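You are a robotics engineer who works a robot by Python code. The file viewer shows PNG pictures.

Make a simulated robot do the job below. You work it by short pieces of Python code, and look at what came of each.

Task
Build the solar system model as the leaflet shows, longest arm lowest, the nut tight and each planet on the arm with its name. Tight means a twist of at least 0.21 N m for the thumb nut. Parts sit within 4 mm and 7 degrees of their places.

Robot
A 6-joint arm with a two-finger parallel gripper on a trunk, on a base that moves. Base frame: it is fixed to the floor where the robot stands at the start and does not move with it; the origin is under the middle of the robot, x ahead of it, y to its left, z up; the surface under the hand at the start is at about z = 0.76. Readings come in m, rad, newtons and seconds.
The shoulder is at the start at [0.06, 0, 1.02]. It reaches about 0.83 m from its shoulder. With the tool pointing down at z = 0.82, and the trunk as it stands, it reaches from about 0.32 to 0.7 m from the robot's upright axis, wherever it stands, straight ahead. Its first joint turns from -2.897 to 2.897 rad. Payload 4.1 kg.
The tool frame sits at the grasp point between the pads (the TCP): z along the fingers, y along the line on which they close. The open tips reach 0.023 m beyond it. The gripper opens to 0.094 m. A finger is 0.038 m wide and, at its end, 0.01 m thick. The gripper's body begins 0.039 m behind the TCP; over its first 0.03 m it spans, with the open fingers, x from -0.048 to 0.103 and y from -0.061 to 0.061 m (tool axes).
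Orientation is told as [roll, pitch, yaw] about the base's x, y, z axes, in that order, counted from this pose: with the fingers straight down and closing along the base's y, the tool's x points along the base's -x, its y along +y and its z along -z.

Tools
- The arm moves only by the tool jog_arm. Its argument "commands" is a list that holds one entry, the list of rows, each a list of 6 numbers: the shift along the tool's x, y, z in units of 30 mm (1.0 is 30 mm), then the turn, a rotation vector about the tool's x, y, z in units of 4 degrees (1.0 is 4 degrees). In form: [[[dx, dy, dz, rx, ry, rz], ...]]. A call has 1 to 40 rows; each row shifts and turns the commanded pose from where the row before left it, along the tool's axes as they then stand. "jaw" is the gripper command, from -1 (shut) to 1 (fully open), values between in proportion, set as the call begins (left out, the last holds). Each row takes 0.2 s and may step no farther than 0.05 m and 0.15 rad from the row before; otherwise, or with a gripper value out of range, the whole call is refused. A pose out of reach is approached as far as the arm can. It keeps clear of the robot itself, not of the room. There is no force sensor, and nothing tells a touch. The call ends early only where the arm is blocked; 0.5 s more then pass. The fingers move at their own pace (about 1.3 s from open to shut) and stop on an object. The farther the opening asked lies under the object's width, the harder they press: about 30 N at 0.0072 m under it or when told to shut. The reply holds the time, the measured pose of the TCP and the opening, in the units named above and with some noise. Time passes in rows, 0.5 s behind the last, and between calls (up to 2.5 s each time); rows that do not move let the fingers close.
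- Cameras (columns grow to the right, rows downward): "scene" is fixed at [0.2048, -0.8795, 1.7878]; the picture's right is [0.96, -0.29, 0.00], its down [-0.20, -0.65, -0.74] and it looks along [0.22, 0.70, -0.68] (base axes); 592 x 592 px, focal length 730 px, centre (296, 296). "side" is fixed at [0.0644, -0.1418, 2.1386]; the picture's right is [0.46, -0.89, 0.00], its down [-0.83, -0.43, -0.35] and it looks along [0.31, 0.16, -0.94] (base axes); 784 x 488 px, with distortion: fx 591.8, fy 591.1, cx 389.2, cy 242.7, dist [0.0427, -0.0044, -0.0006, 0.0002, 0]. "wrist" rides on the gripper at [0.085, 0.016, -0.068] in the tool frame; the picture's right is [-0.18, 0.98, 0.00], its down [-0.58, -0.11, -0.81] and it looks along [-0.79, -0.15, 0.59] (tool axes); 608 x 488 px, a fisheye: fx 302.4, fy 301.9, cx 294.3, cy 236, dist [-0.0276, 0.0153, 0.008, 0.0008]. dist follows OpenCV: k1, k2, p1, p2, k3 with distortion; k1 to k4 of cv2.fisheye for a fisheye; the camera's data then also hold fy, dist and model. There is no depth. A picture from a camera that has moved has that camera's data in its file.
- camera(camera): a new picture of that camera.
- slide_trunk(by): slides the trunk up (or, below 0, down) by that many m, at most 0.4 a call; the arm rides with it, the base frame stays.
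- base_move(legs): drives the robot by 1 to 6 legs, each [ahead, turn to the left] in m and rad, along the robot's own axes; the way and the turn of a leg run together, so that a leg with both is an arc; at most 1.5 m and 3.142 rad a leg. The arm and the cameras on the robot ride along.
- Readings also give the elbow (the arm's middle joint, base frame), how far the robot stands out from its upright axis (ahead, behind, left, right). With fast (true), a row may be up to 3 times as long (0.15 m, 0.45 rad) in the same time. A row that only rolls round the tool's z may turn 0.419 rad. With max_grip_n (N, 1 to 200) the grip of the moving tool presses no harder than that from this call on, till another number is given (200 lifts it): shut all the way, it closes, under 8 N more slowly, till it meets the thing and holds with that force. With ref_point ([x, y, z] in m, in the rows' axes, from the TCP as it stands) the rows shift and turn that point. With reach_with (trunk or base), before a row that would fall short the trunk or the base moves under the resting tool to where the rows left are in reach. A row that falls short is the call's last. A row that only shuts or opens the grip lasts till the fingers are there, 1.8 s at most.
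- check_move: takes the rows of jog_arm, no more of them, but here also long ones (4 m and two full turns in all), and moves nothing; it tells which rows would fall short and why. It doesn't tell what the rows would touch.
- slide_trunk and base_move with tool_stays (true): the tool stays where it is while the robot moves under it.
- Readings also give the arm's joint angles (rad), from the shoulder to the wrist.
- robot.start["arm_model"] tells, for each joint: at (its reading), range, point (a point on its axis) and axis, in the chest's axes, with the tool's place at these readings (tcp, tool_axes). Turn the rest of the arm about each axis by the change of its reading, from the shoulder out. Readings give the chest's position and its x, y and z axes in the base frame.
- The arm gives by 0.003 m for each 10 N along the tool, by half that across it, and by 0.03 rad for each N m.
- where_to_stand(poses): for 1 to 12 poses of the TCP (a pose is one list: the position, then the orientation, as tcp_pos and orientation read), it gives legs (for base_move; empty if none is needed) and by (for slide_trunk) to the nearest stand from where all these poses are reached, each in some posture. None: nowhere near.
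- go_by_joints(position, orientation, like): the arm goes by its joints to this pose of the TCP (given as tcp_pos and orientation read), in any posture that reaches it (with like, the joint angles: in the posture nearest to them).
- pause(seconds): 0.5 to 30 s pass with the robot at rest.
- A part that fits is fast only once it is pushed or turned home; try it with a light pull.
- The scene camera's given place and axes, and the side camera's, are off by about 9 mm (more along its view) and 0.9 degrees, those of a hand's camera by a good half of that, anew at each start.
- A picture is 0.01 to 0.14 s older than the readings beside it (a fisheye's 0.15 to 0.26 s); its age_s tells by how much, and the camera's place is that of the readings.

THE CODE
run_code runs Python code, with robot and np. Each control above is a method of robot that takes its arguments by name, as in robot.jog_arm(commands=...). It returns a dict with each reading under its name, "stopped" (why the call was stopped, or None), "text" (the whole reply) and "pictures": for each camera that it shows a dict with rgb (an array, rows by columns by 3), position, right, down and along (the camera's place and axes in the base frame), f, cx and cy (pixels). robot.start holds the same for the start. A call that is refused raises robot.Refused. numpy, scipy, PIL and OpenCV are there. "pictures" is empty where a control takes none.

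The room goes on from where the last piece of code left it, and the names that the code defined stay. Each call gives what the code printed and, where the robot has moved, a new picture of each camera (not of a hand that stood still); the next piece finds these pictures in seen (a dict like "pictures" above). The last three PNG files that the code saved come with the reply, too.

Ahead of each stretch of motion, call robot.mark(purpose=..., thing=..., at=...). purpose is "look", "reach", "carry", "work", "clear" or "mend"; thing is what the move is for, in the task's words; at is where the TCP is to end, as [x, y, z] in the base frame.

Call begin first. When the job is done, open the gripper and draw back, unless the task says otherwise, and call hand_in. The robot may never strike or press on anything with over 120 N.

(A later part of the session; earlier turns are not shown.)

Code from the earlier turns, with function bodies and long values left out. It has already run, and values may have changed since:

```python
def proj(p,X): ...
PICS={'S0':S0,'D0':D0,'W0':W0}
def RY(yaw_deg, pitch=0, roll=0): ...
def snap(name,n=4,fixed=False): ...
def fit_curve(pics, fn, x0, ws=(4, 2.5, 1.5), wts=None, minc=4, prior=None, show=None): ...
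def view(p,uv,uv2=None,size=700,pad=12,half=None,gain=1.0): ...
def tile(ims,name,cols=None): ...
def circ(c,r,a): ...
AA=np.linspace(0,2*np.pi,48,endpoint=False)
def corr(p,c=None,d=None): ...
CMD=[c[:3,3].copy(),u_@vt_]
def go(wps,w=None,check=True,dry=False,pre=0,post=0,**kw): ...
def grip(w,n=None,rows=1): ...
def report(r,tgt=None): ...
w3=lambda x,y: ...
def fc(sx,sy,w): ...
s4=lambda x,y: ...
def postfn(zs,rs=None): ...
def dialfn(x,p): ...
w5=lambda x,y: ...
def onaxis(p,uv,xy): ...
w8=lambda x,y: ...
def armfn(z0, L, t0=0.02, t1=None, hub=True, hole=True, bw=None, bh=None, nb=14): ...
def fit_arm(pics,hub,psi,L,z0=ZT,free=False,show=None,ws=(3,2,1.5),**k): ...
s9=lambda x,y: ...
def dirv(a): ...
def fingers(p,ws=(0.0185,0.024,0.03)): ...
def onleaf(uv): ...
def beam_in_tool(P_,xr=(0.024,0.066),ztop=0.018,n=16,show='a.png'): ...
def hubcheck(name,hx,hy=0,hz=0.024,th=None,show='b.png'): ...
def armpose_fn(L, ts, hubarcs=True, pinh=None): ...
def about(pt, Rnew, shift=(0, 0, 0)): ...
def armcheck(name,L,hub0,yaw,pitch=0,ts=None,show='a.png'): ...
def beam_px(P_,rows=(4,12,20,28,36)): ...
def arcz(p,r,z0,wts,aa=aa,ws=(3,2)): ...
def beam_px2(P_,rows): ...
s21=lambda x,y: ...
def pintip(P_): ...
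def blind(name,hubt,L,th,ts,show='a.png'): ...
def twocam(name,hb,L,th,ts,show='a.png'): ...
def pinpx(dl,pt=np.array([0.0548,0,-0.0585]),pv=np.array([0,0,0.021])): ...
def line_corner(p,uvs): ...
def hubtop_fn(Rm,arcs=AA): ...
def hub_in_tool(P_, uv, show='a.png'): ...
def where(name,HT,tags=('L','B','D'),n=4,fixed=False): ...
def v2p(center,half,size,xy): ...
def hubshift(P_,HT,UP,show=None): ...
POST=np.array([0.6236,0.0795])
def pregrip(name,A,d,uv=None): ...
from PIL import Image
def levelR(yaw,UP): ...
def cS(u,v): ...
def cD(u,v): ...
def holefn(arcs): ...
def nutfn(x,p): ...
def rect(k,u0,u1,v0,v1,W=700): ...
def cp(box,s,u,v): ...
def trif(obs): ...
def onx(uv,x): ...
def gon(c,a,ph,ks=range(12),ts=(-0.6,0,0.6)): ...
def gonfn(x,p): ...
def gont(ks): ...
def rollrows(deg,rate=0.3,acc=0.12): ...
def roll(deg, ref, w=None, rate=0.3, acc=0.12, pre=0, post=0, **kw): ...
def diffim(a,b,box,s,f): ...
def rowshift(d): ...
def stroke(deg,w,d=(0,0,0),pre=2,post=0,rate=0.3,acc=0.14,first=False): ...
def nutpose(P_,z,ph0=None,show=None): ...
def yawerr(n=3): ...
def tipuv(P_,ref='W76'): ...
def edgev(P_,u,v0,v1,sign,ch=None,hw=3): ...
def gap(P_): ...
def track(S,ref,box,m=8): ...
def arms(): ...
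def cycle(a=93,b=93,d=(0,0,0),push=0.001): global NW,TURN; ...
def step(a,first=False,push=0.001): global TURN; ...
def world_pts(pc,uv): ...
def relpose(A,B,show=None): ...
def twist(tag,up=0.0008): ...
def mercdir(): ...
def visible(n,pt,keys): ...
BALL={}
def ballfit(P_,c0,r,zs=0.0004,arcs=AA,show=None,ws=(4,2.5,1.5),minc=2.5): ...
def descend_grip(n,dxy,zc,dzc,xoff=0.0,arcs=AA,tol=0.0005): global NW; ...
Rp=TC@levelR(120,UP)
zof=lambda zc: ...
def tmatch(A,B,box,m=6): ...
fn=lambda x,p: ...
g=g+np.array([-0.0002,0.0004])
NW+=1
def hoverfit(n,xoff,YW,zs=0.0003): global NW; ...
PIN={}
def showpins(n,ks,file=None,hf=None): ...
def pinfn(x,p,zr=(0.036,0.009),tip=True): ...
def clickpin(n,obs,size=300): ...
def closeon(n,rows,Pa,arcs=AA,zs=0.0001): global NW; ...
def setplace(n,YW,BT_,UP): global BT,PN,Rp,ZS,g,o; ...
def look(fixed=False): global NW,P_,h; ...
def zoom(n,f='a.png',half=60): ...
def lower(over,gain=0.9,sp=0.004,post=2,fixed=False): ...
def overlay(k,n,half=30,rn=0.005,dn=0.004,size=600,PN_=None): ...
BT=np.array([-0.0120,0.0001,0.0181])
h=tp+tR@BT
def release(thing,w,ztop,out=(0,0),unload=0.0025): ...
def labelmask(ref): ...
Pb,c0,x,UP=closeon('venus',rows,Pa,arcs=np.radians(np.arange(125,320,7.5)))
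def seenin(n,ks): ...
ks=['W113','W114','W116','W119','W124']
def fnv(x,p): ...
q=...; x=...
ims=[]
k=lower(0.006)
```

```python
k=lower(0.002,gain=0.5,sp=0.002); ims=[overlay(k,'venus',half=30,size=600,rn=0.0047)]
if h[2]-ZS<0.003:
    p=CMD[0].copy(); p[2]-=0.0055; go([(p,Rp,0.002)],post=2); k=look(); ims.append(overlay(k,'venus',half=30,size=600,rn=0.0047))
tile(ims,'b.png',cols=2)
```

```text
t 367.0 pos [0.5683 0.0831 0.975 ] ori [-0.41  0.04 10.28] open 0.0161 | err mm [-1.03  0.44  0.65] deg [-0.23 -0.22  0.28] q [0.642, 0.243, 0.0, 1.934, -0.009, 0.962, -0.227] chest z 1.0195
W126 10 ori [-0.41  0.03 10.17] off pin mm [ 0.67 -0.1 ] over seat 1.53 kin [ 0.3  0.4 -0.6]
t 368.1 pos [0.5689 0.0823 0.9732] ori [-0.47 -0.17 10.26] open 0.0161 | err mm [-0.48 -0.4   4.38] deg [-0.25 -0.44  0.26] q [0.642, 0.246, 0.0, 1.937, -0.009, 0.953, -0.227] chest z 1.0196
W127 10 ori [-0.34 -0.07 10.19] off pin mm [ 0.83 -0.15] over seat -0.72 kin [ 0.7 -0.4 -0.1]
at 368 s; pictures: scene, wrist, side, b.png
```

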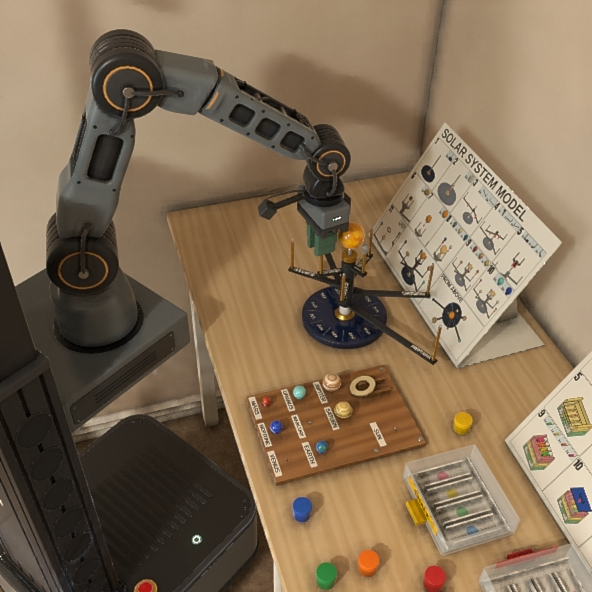

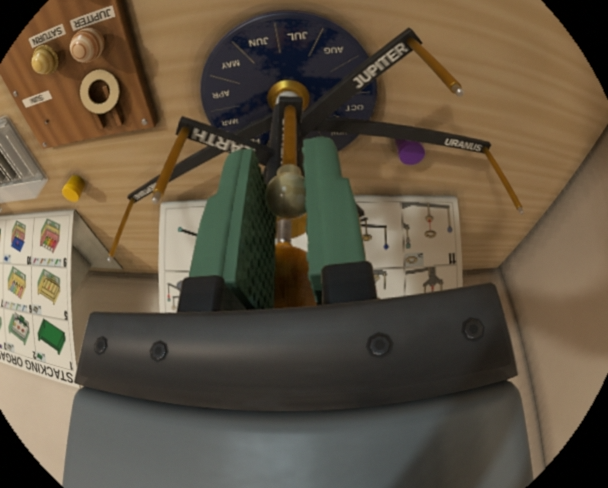

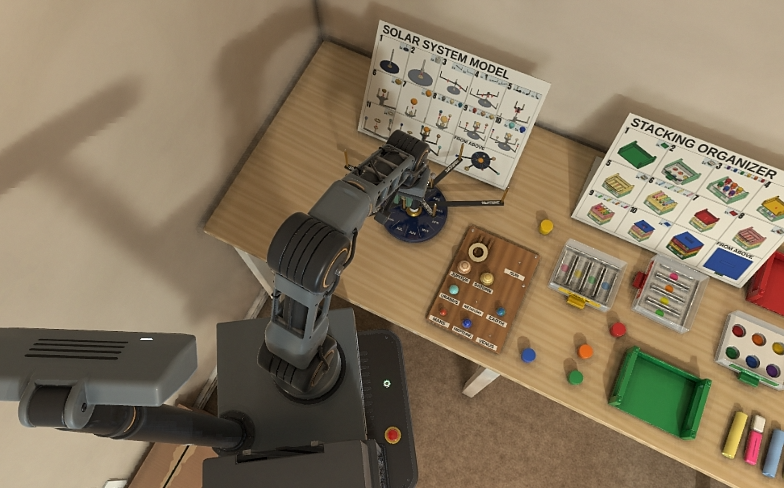

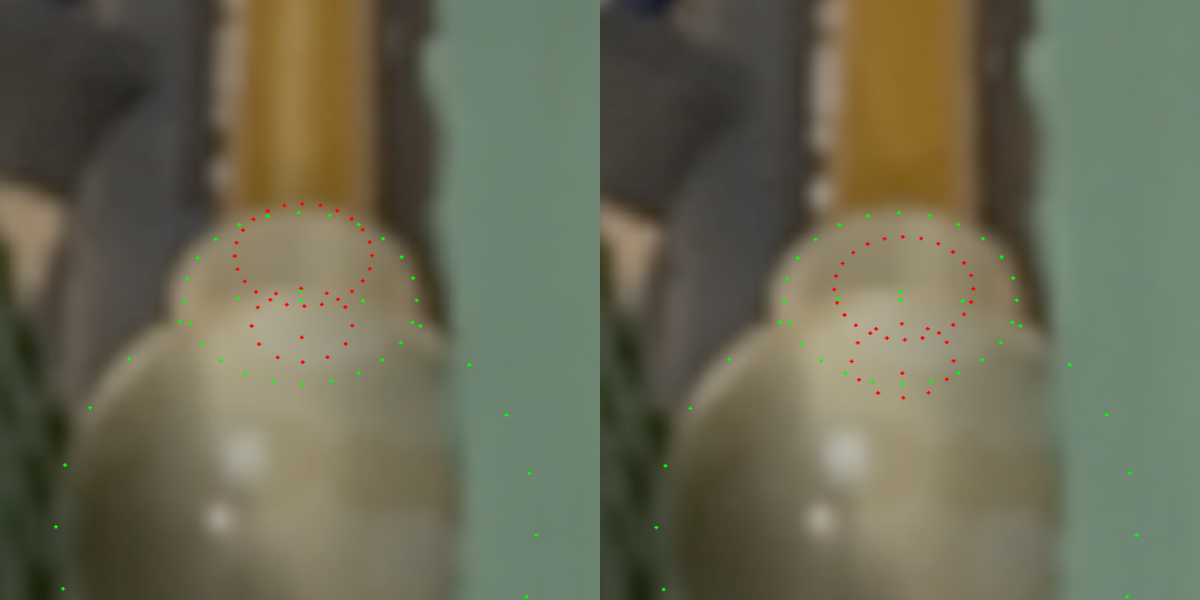

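```python
release('Venus',0.030,1.002,out=(-0.002,0))
k='W%d'%NW; NW+=1; snap(k,2)
b=BALL['earth']; YW=60
robot.mark(purpose='reach',thing='Earth',at=[float(b[0]),float(b[1]),float(b[2]+0.0175)])
r=go([(np.array([0.515,-0.02,1.0]),RY(25),0.04,0.05),(np.array([b[0],b[1]+0.005,0.88]),RY(YW),0.04,0.03),(np.array([b[0],b[1],0.833]),RY(YW),0.02)],post=2)
dxy=hoverfit('earth',0.0,YW)
Image.fromarray(PICS[k]['rgb']).save('a.png')
```

```text
t 370.5 pos [0.5652 0.0838 1.0042] ori [-0.4  -0.19 10.23] open 0.0302 | err mm [-2.17  1.13  2.2 ] deg [-0.18 -0.45  0.23] q [0.641, 0.192, 0.0, 1.908, -0.007, 1.037, -0.227] chest z 1.0195
t 374.0 pos [ 0.4771 -0.2186  0.8354] ori [-0.12  0.34 59.97] open 0.0302 | err mm [ 0.01 -0.63  2.43] deg [-0.35  0.07 -0.03] q [1.386, 0.628, 0.0, 1.834, -0.005, 0.675, -1.84] chest z 1.0195
W129 17 [ 0.4776 -0.217   0.7847  0.0096] (0.09, 47) vs [0.53 0.97 0.02 0.6 ] move [0.27 1.32] z err 2.23
at 374 s; pictures: scene, wrist, side, b.png, a.png
```

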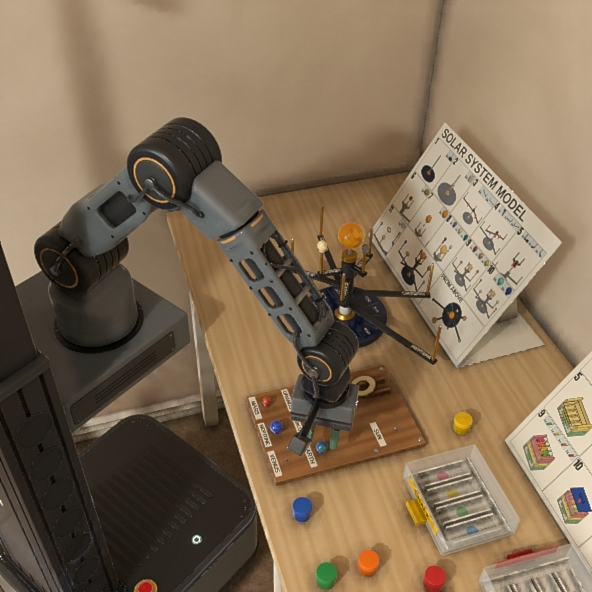

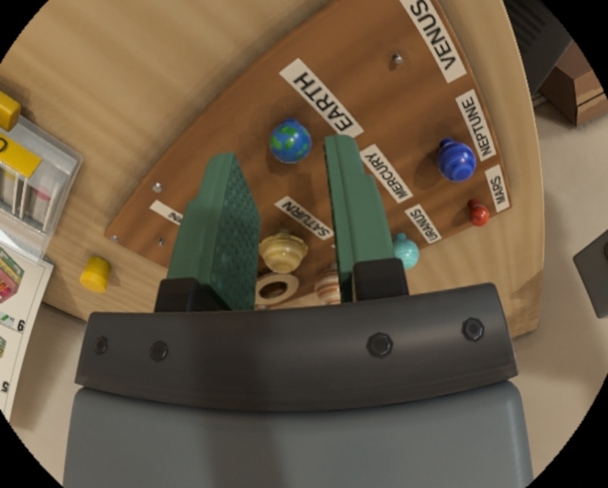

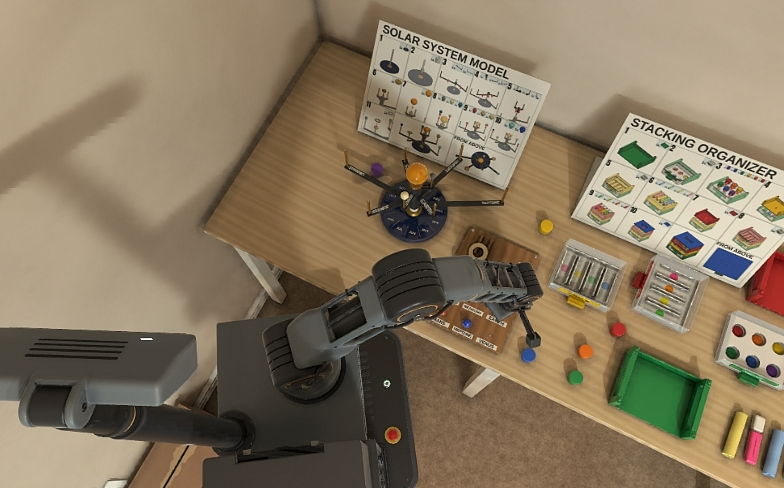

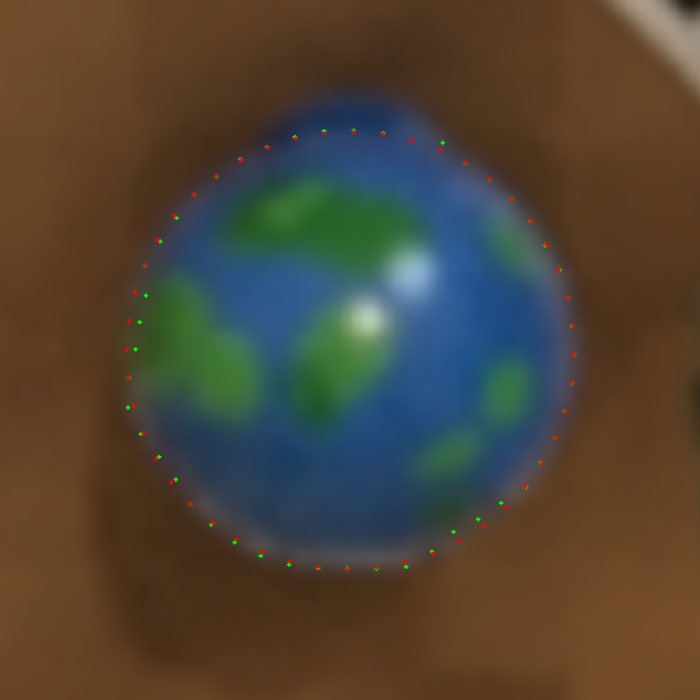

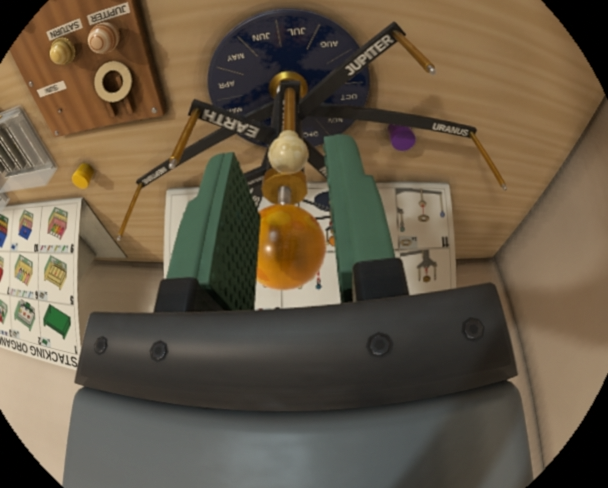

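```python
BALL['earth']=np.array([0.4773,-0.2176,0.7852,0.0095])
rows,Pa,xa=descend_grip('earth',dxy,BALL['earth'][2]+0.0175,0.0025)
Pb,c0,x,UP=closeon('earth',rows,Pa,arcs=np.radians(np.arange(125,320,7.5))); print(UP)
```

```text
t 375.3 pos [ 0.4783 -0.2176  0.8035] ori [-0.18  0.27 60.03] open 0.0302 | err mm [ 0.89 -0.97  3.25] deg [-0.33 -0.02  0.03] q [1.381, 0.703, 0.0, 1.827, -0.005, 0.607, -1.836] chest z 1.0195
W130 14 expected [ 0.6   0.78 17.  ] seen [ 0.93  1.08 16.18] (0.18, 47)
t 376.9 pos [ 0.4756 -0.2176  0.8022] ori [-0.23  0.28 60.01] open 0.0169 | err mm [-0.82 -1.46  2.04] deg [-0.36 -0.05  0.01] q [1.382, 0.702, 0.0, 1.833, -0.005, 0.602, -1.838] chest z 1.0195
W131 14 expected [ 0.03 -0.72 16.87] seen [-0.49  0.4  16.84] (0.18, 24)
[ 0.0042 -0.0037 -1.    ]
at 377 s; pictures: scene, wrist, side, b.png, a.png
```

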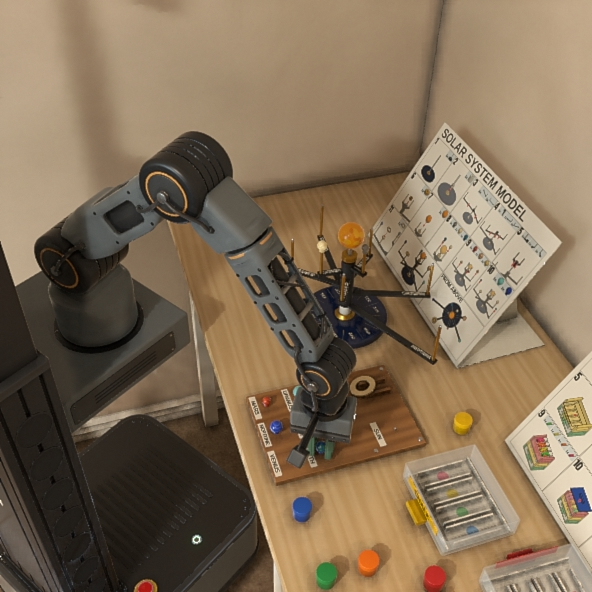

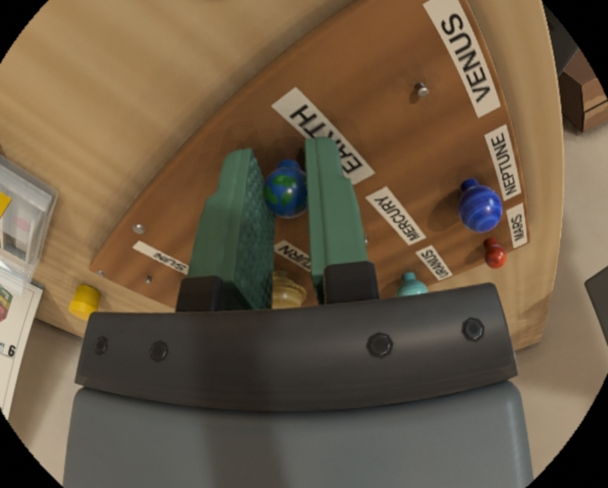

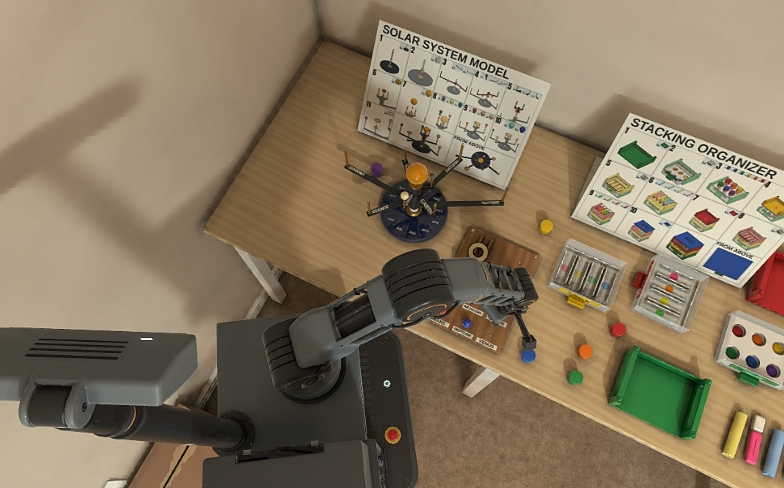

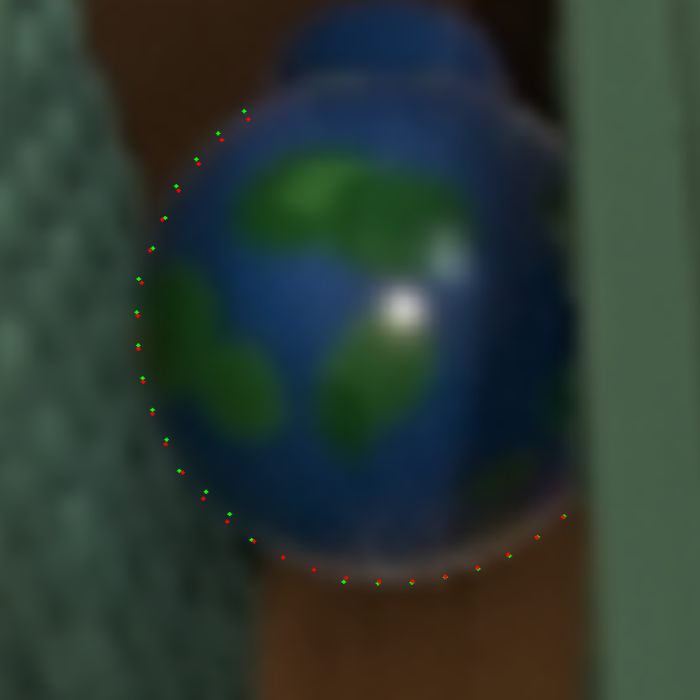

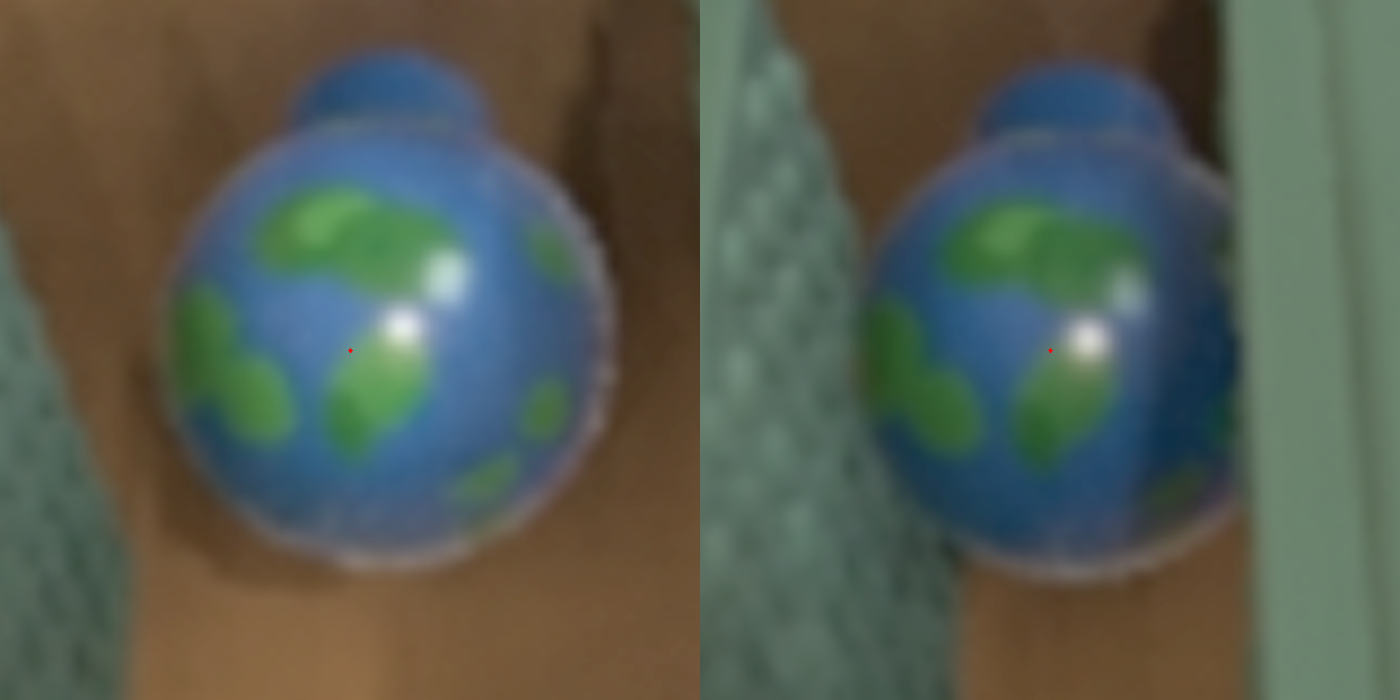

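```python
BTe=[-0.0004,0.0001,0.0169]; UPe=UP.copy()
KS=['Wb1507']+['W%d'%i for i in range(100,129) if 'W%d'%i in PICS]
for n in ['earth','mars','jupiter','saturn','uranus','neptune']: print(n,[a[0] for a in seenin(n,KS)])
ks=['W103','W106','W109','W113','W116','W120','W124','W125','W127','W128','S129','D129']
tile(showpins('earth',ks),'a.png',cols=4); tile(showpins('jupiter',ks),'b.png',cols=4); tile(showpins('mars',ks),'c.png',cols=4)
```

```text
earth ['Wb1507', 'W103', 'W104', 'W105', 'W106', 'W107', 'W108', 'W109', 'W113', 'W114', 'W115', 'W116', 'W117', 'W118', 'W119', 'W120', 'W124', 'W125', 'W126', 'W127', 'W128']
mars ['Wb1507', 'W103', 'W104', 'W105', 'W106', 'W107', 'W108', 'W109', 'W113', 'W114', 'W115', 'W116', 'W117', 'W118', 'W119', 'W120', 'W124', 'W125', 'W126', 'W127', 'W128']
jupiter ['Wb1507', 'W103', 'W104', 'W105', 'W106', 'W107', 'W108', 'W109', 'W113', 'W114', 'W115', 'W116', 'W117', 'W118', 'W119', 'W120', 'W124', 'W125', 'W126', 'W127', 'W128']
saturn ['W113', 'W114', 'W115', 'W116', 'W117', 'W118', 'W119', 'W120', 'W124', 'W125', 'W126', 'W127', 'W128']
uranus ['Wb1507', 'W103', 'W104', 'W105', 'W106', 'W107', 'W108', 'W109', 'W113', 'W114', 'W115', 'W116', 'W117', 'W118', 'W119', 'W120', 'W124', 'W125', 'W126', 'W127', 'W128']
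neptune ['W124', 'W125', 'W126', 'W127', 'W128']
at 377 s; pictures: a.png, b.png, c.png
```

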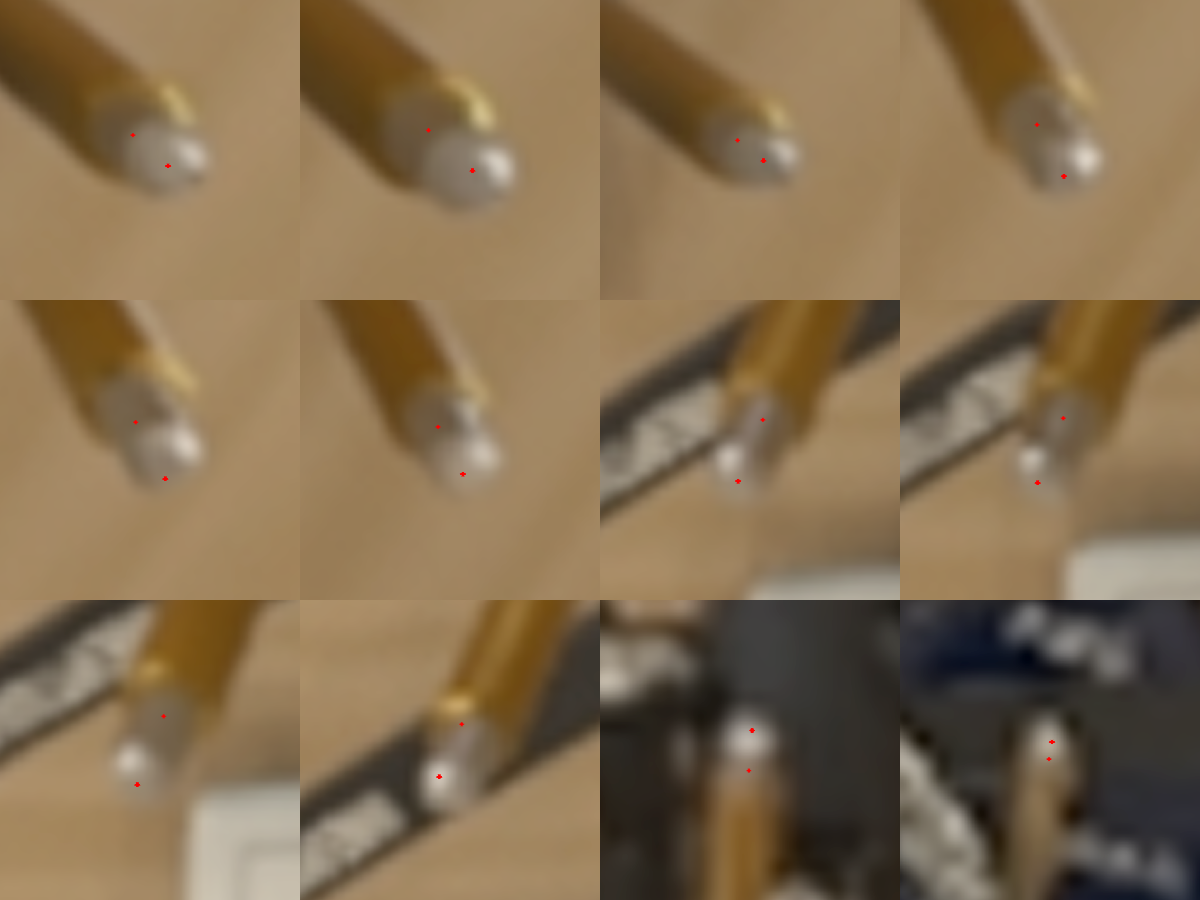

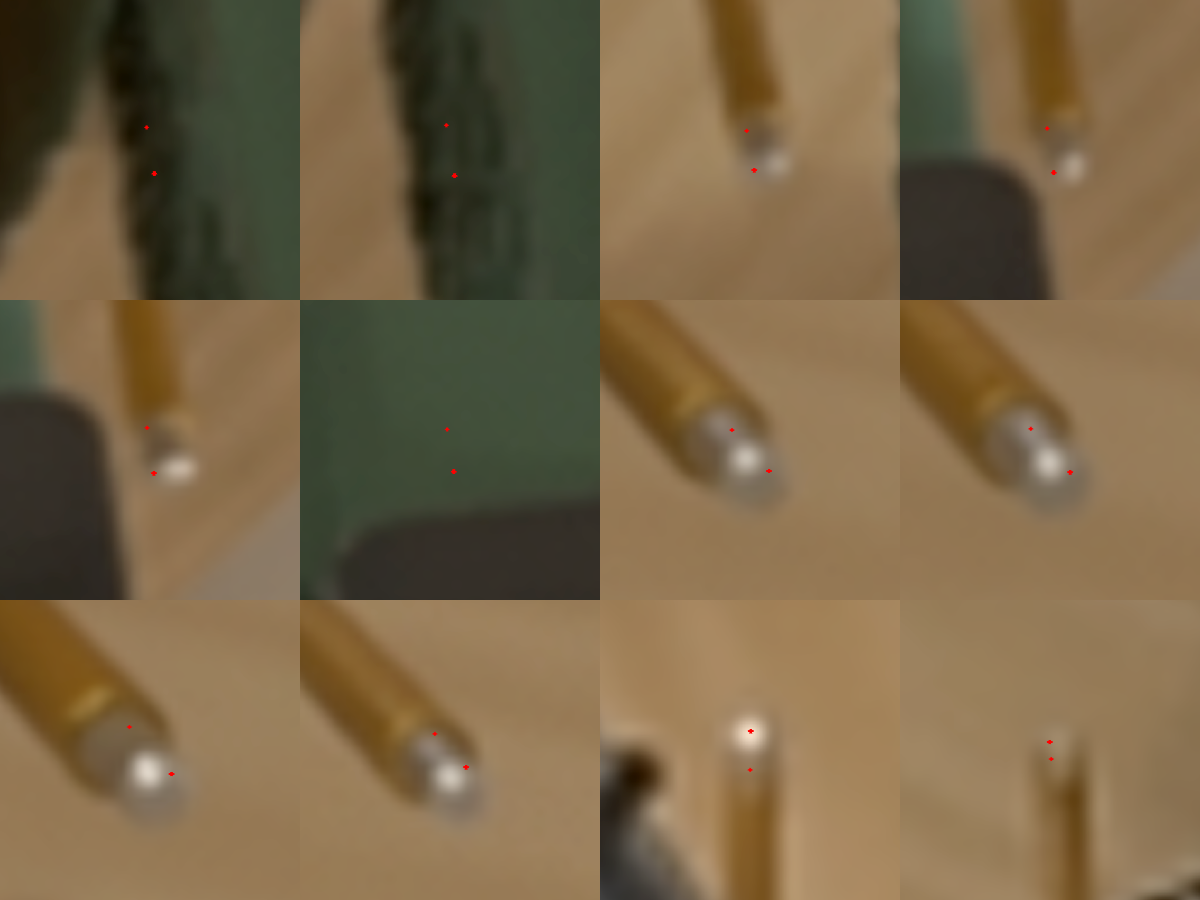

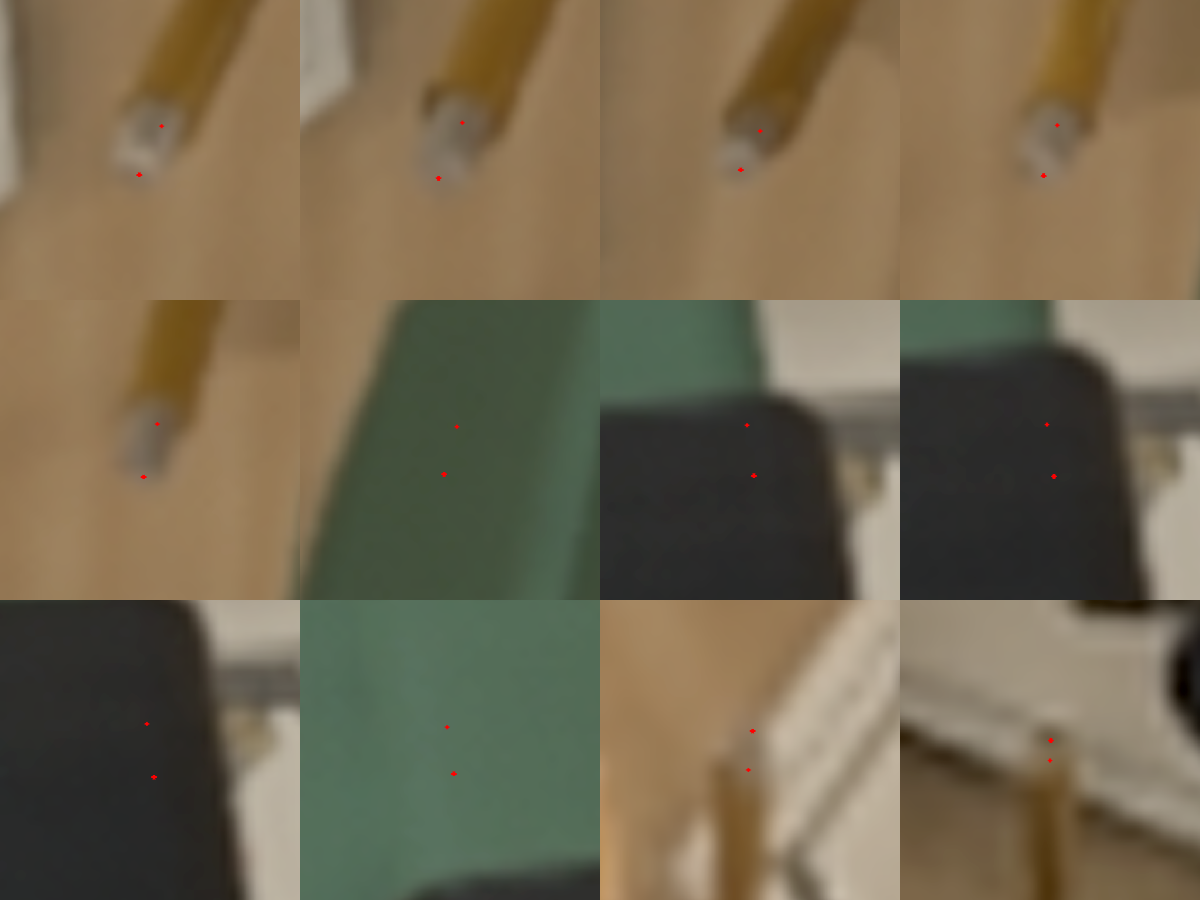

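```python
def fitpin(n,ks,x0=None,zs=0.001,ws=(2.5,1.5,1,1),tip=True,show=None):
    x0=PIN[n] if x0 is None else x0
    x,q=fit_curve([PICS[k] for k in ks],lambda x,p:pinfn(x,p,zr=(0.028,0.008),tip=tip),x0,ws=ws,minc=2,prior=[.002,.002,zs])
    print(n,np.round(x,5),q,'d',np.round((x-PIN[n])*1000,2),'L',round(np.hypot(*(x[:2]-POST)),4),'az',round(np.degrees(np.arctan2(*(x[:2]-POST)[::-1])),2))
    if show:
        ims=[]
        for k in ks:
            pc=corr(PICS[k]); A=AA[::3]; ims.append(view(pc,proj(pc,np.vstack([circ(x-[0,0,0.005],0.0028,A)[0],circ(x-[0,0,0.0007],0.002,A[::2])[0],x[None]])),size=330,half=14 if k[0]=='W' else 8,gain=1.2))
        tile(ims,show,cols=3)
    return x
xe=fitpin('earth',['W103','W106','W113','W116','W124','W125'],show='a.png')
xj=fitpin('jupiter',['W109','W113','W116','W124','W125','W127'],x0=PIN['jupiter']+[0,-0.001,0.001],show='b.png')
tile(showpins('saturn',['W113','W116','W120','W124','W127','S129'])+showpins('uranus',['W103','W113','W116','W124','W127','S129'])+showpins('neptune',['W124','W125','W127','W128','S129','D129']),'c.png',cols=6)
```

```text
earth [0.5892 0.016  0.9401] (0.31, 128) d [-0.05  0.12  0.11] L 0.0722 az -118.48
jupiter [0.5374 0.157  0.919 ] (0.26, 130) d [ 0.04 -1.57 -1.18] L 0.1159 az 138.06
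at 377 s; pictures: a.png, b.png, c.png
```

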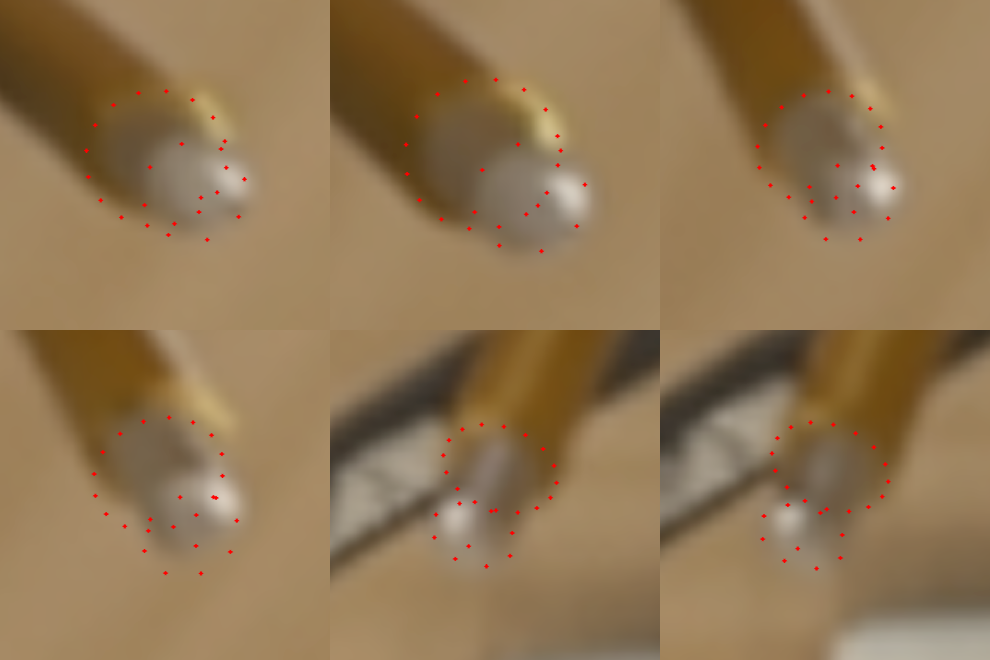

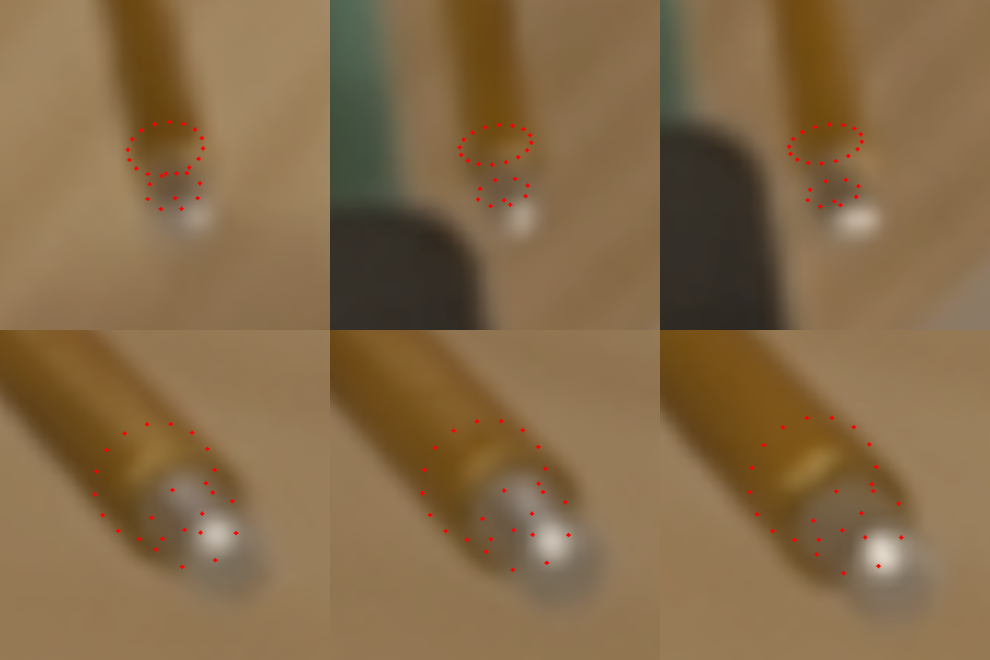

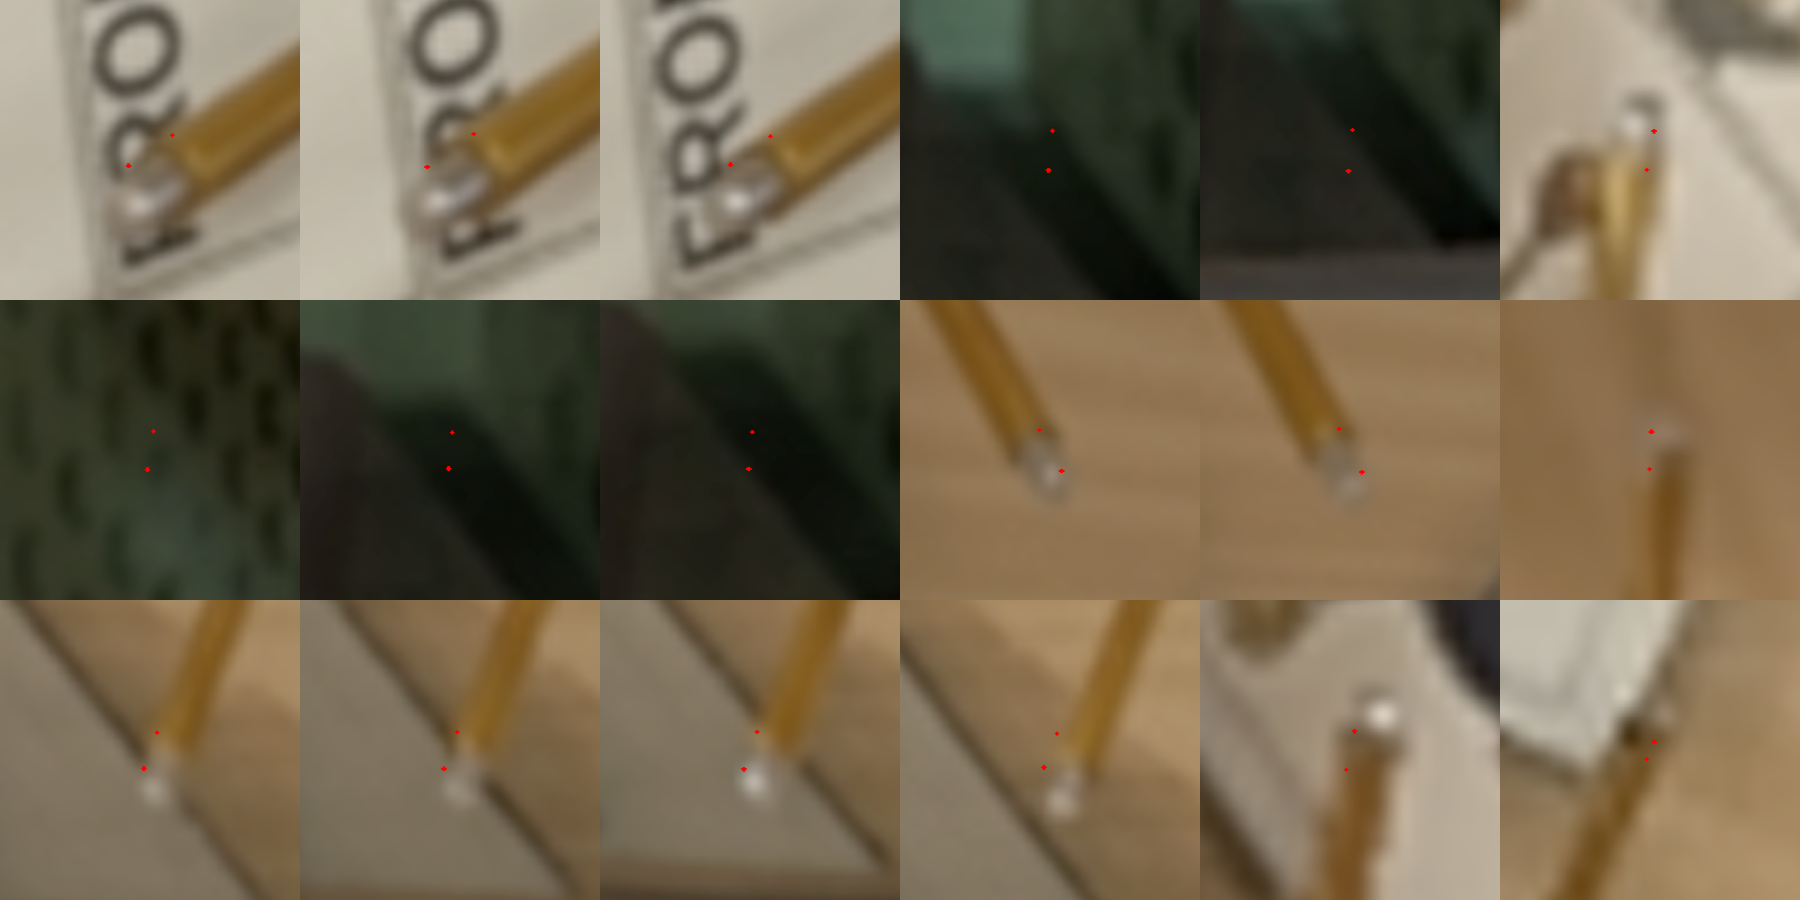

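```python
PIN['earth']=np.array([0.5892,0.016,0.9398])
xj=fitpin('jupiter',['W109','W113','W124','W125'],x0=np.array([0.5374,0.157,0.9222]),zs=0.00005,tip=False,show='b.png'); 
cs=clickpin('saturn',{'W113':(130,212),'W120':(128,210),'S129':(140,108)}); cu=clickpin('uranus',{'W124':(152,185),'W127':(150,188),'S129':(168,118)}); cn=clickpin('neptune',{'W124':(153,192),'W125':(155,192),'W127':(153,190),'S129':(182,108),'D129':(165,112)})
print(cs,cu,cn)
```

```text
jupiter [0.5372 0.1569 0.9222] (0.13, 56) d [-0.12 -1.61  2.  ] L 0.116 az 138.13
(array([0.7701, 0.0284, 0.912 ]), [array([-0.1,  0.1]), array([ 0.2, -0.1]), array([ 0., -0.])]) (array([0.6363, 0.2718, 0.903 ]), [array([0.2, 0.4]), array([0.4, 0.2]), array([0.1, 0.3])]) (array([ 0.7236, -0.1105,  0.8944]), [array([0.1, 0.1]), array([-0.1,  0.1]), array([0.2, 0.4]), array([0.1, 0.2]), array([-0.1,  0.2])])
at 377 s; pictures: b.png
```

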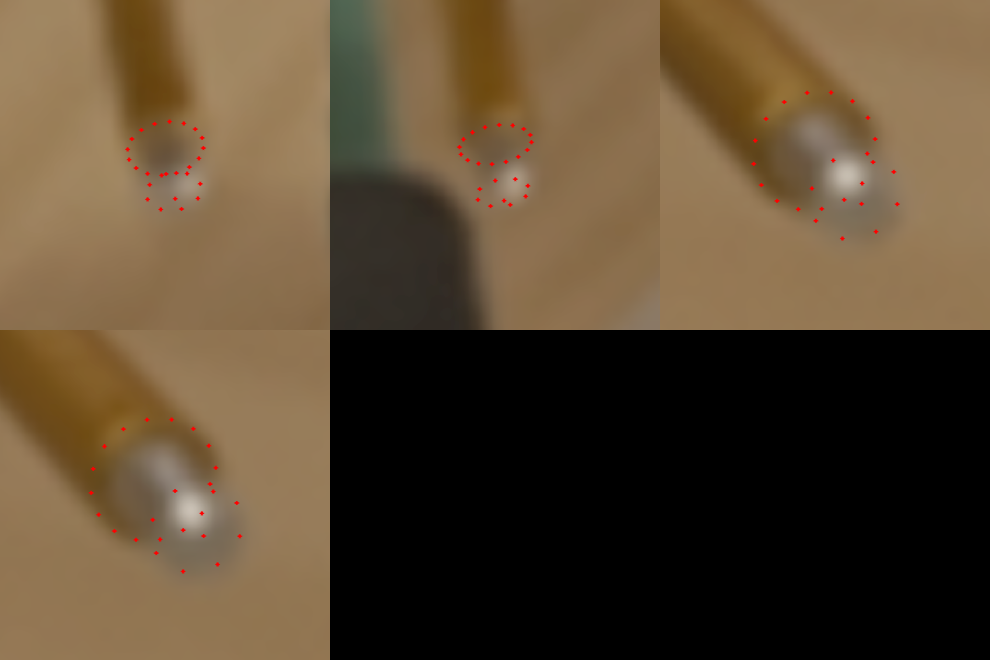

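```python
PIN['jupiter']=xj; PIN['saturn']=cs[0]; PIN['uranus']=cu[0]; PIN['neptune']=cn[0]
setplace('earth',60,BTe,UPe)
p=CMD[0].copy(); zh=zof(ZS+0.012)-0.0018
robot.mark(purpose='carry',thing='Earth',at=[float(g[0]),float(g[1]),float(zof(ZS))])
r=go([(p+[0,0,0.014],None,0.008,0.004),(p+[0.005,0.015,0.075],None,0.035,0.03),(np.array([0.562,-0.04,zh+0.006]),Rp,0.04,0.04),(np.array([g[0]+0.001,g[1]+0.0005,zh]),Rp,0.02)],post=2)
k=look(True); Image.fromarray(overlay(k,'earth',half=35,size=900,rn=0.0047)).save('b.png')
```

```text
t 380.4 pos [0.5882 0.0165 0.9785] ori [-0.16  0.22 60.  ] open 0.0169 | err mm [-1.96  0.35  2.62] deg [-0.16 -0.27 -0.  ] q [0.792, 0.325, 0.0, 1.813, -0.005, 1.002, -1.248] chest z 1.0195
W132 15 ori [-0.1   0.33 60.  ] off pin mm [-0.45  0.39] over seat 11.81 kin [-0.5  0.4  1. ]
at 380 s; pictures: scene, wrist, side, b.png
```

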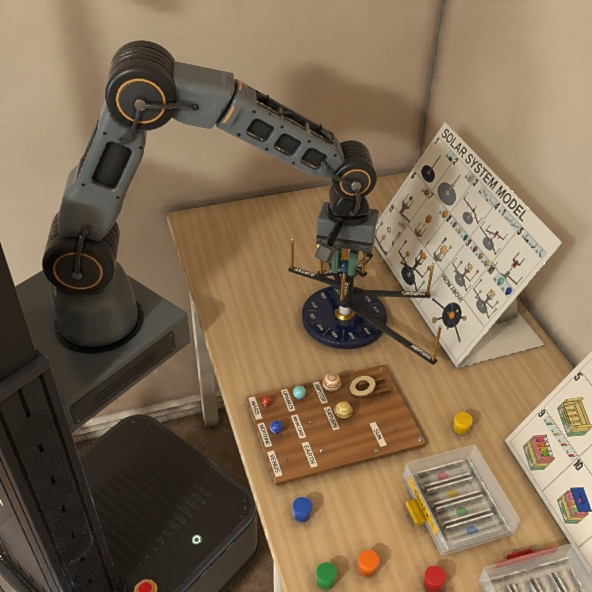

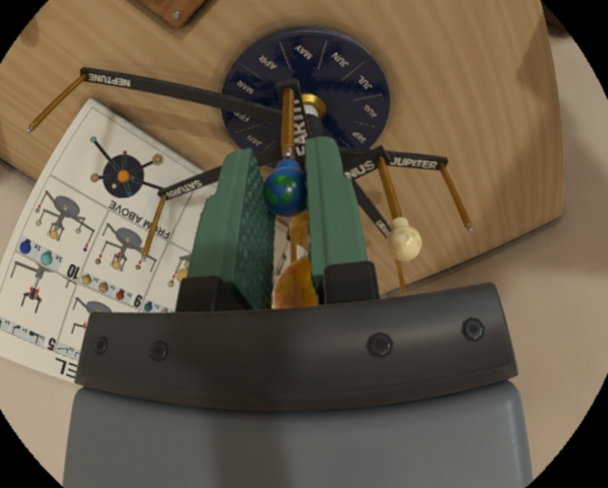

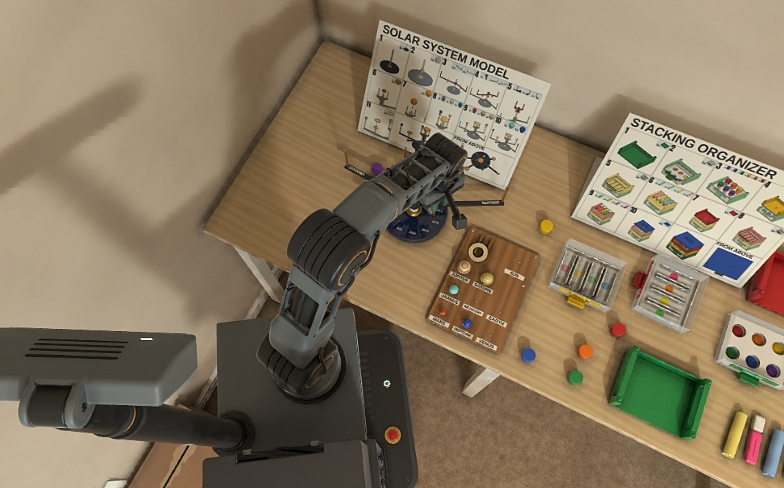

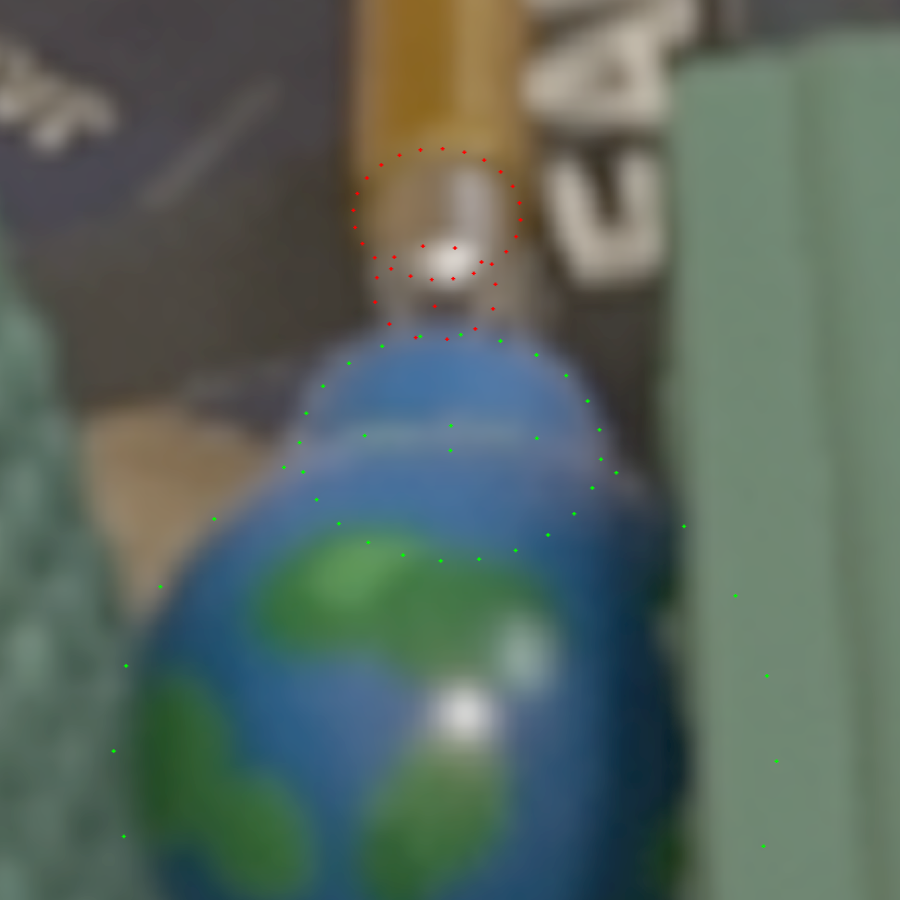

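```python
def seat(n,push=0.0055,rn=0.0049):
    ims=[]
    k=lower(0.006); ims.append(overlay(k,n,half=30,size=500,rn=rn))
    e=np.linalg.norm(h[:2]-PN[:2])
    if e<0.0007:
        k=lower(0.002,gain=0.5,sp=0.002); ims.append(overlay(k,n,half=30,size=500,rn=rn))
        if h[2]-ZS<0.003:
            p=CMD[0].copy(); p[2]-=push; go([(p,Rp,0.002)],post=2); k=look(); ims.append(overlay(k,n,half=30,size=500,rn=rn))
    tile(ims,'b.png',cols=3)
seat('earth')
```

```text
t 381.3 pos [0.5877 0.0154 0.9729] ori [-0.17  0.31 60.07] open 0.0169 | err mm [-2.9  -0.43  2.8 ] deg [-0.24 -0.23  0.07] q [0.792, 0.332, 0.0, 1.819, -0.005, 0.99, -1.248] chest z 1.0195
W133 15 ori [-0.12  0.24 60.04] off pin mm [-0.64 -0.06] over seat 6.65 kin [-0.8 -0.3  0.5]
t 382.4 pos [0.5886 0.0151 0.9666] ori [-0.16  0.25 59.97] open 0.0169 | err mm [-2.29 -0.69  1.13] deg [-0.19 -0.24 -0.03] q [0.792, 0.342, 0.0, 1.822, -0.005, 0.976, -1.248] chest z 1.0195
W134 15 ori [-0.23  0.16 60.02] off pin mm [-0.17 -0.17] over seat 1.22 kin [-0.3 -0.4 -0.4]
t 383.5 pos [0.5878 0.016  0.9643] ori [-0.3   0.24 59.94] open 0.0169 | err mm [-3.1   0.21  4.39] deg [-0.25 -0.38 -0.05] q [0.794, 0.344, 0.0, 1.829, -0.003, 0.965, -1.25] chest z 1.0196
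W135 15 ori [-0.36  0.21 59.97] off pin mm [-0.63  0.18] over seat -1.62 kin [-0.6  0.1  0.2]
at 384 s; pictures: scene, wrist, side, b.png
```

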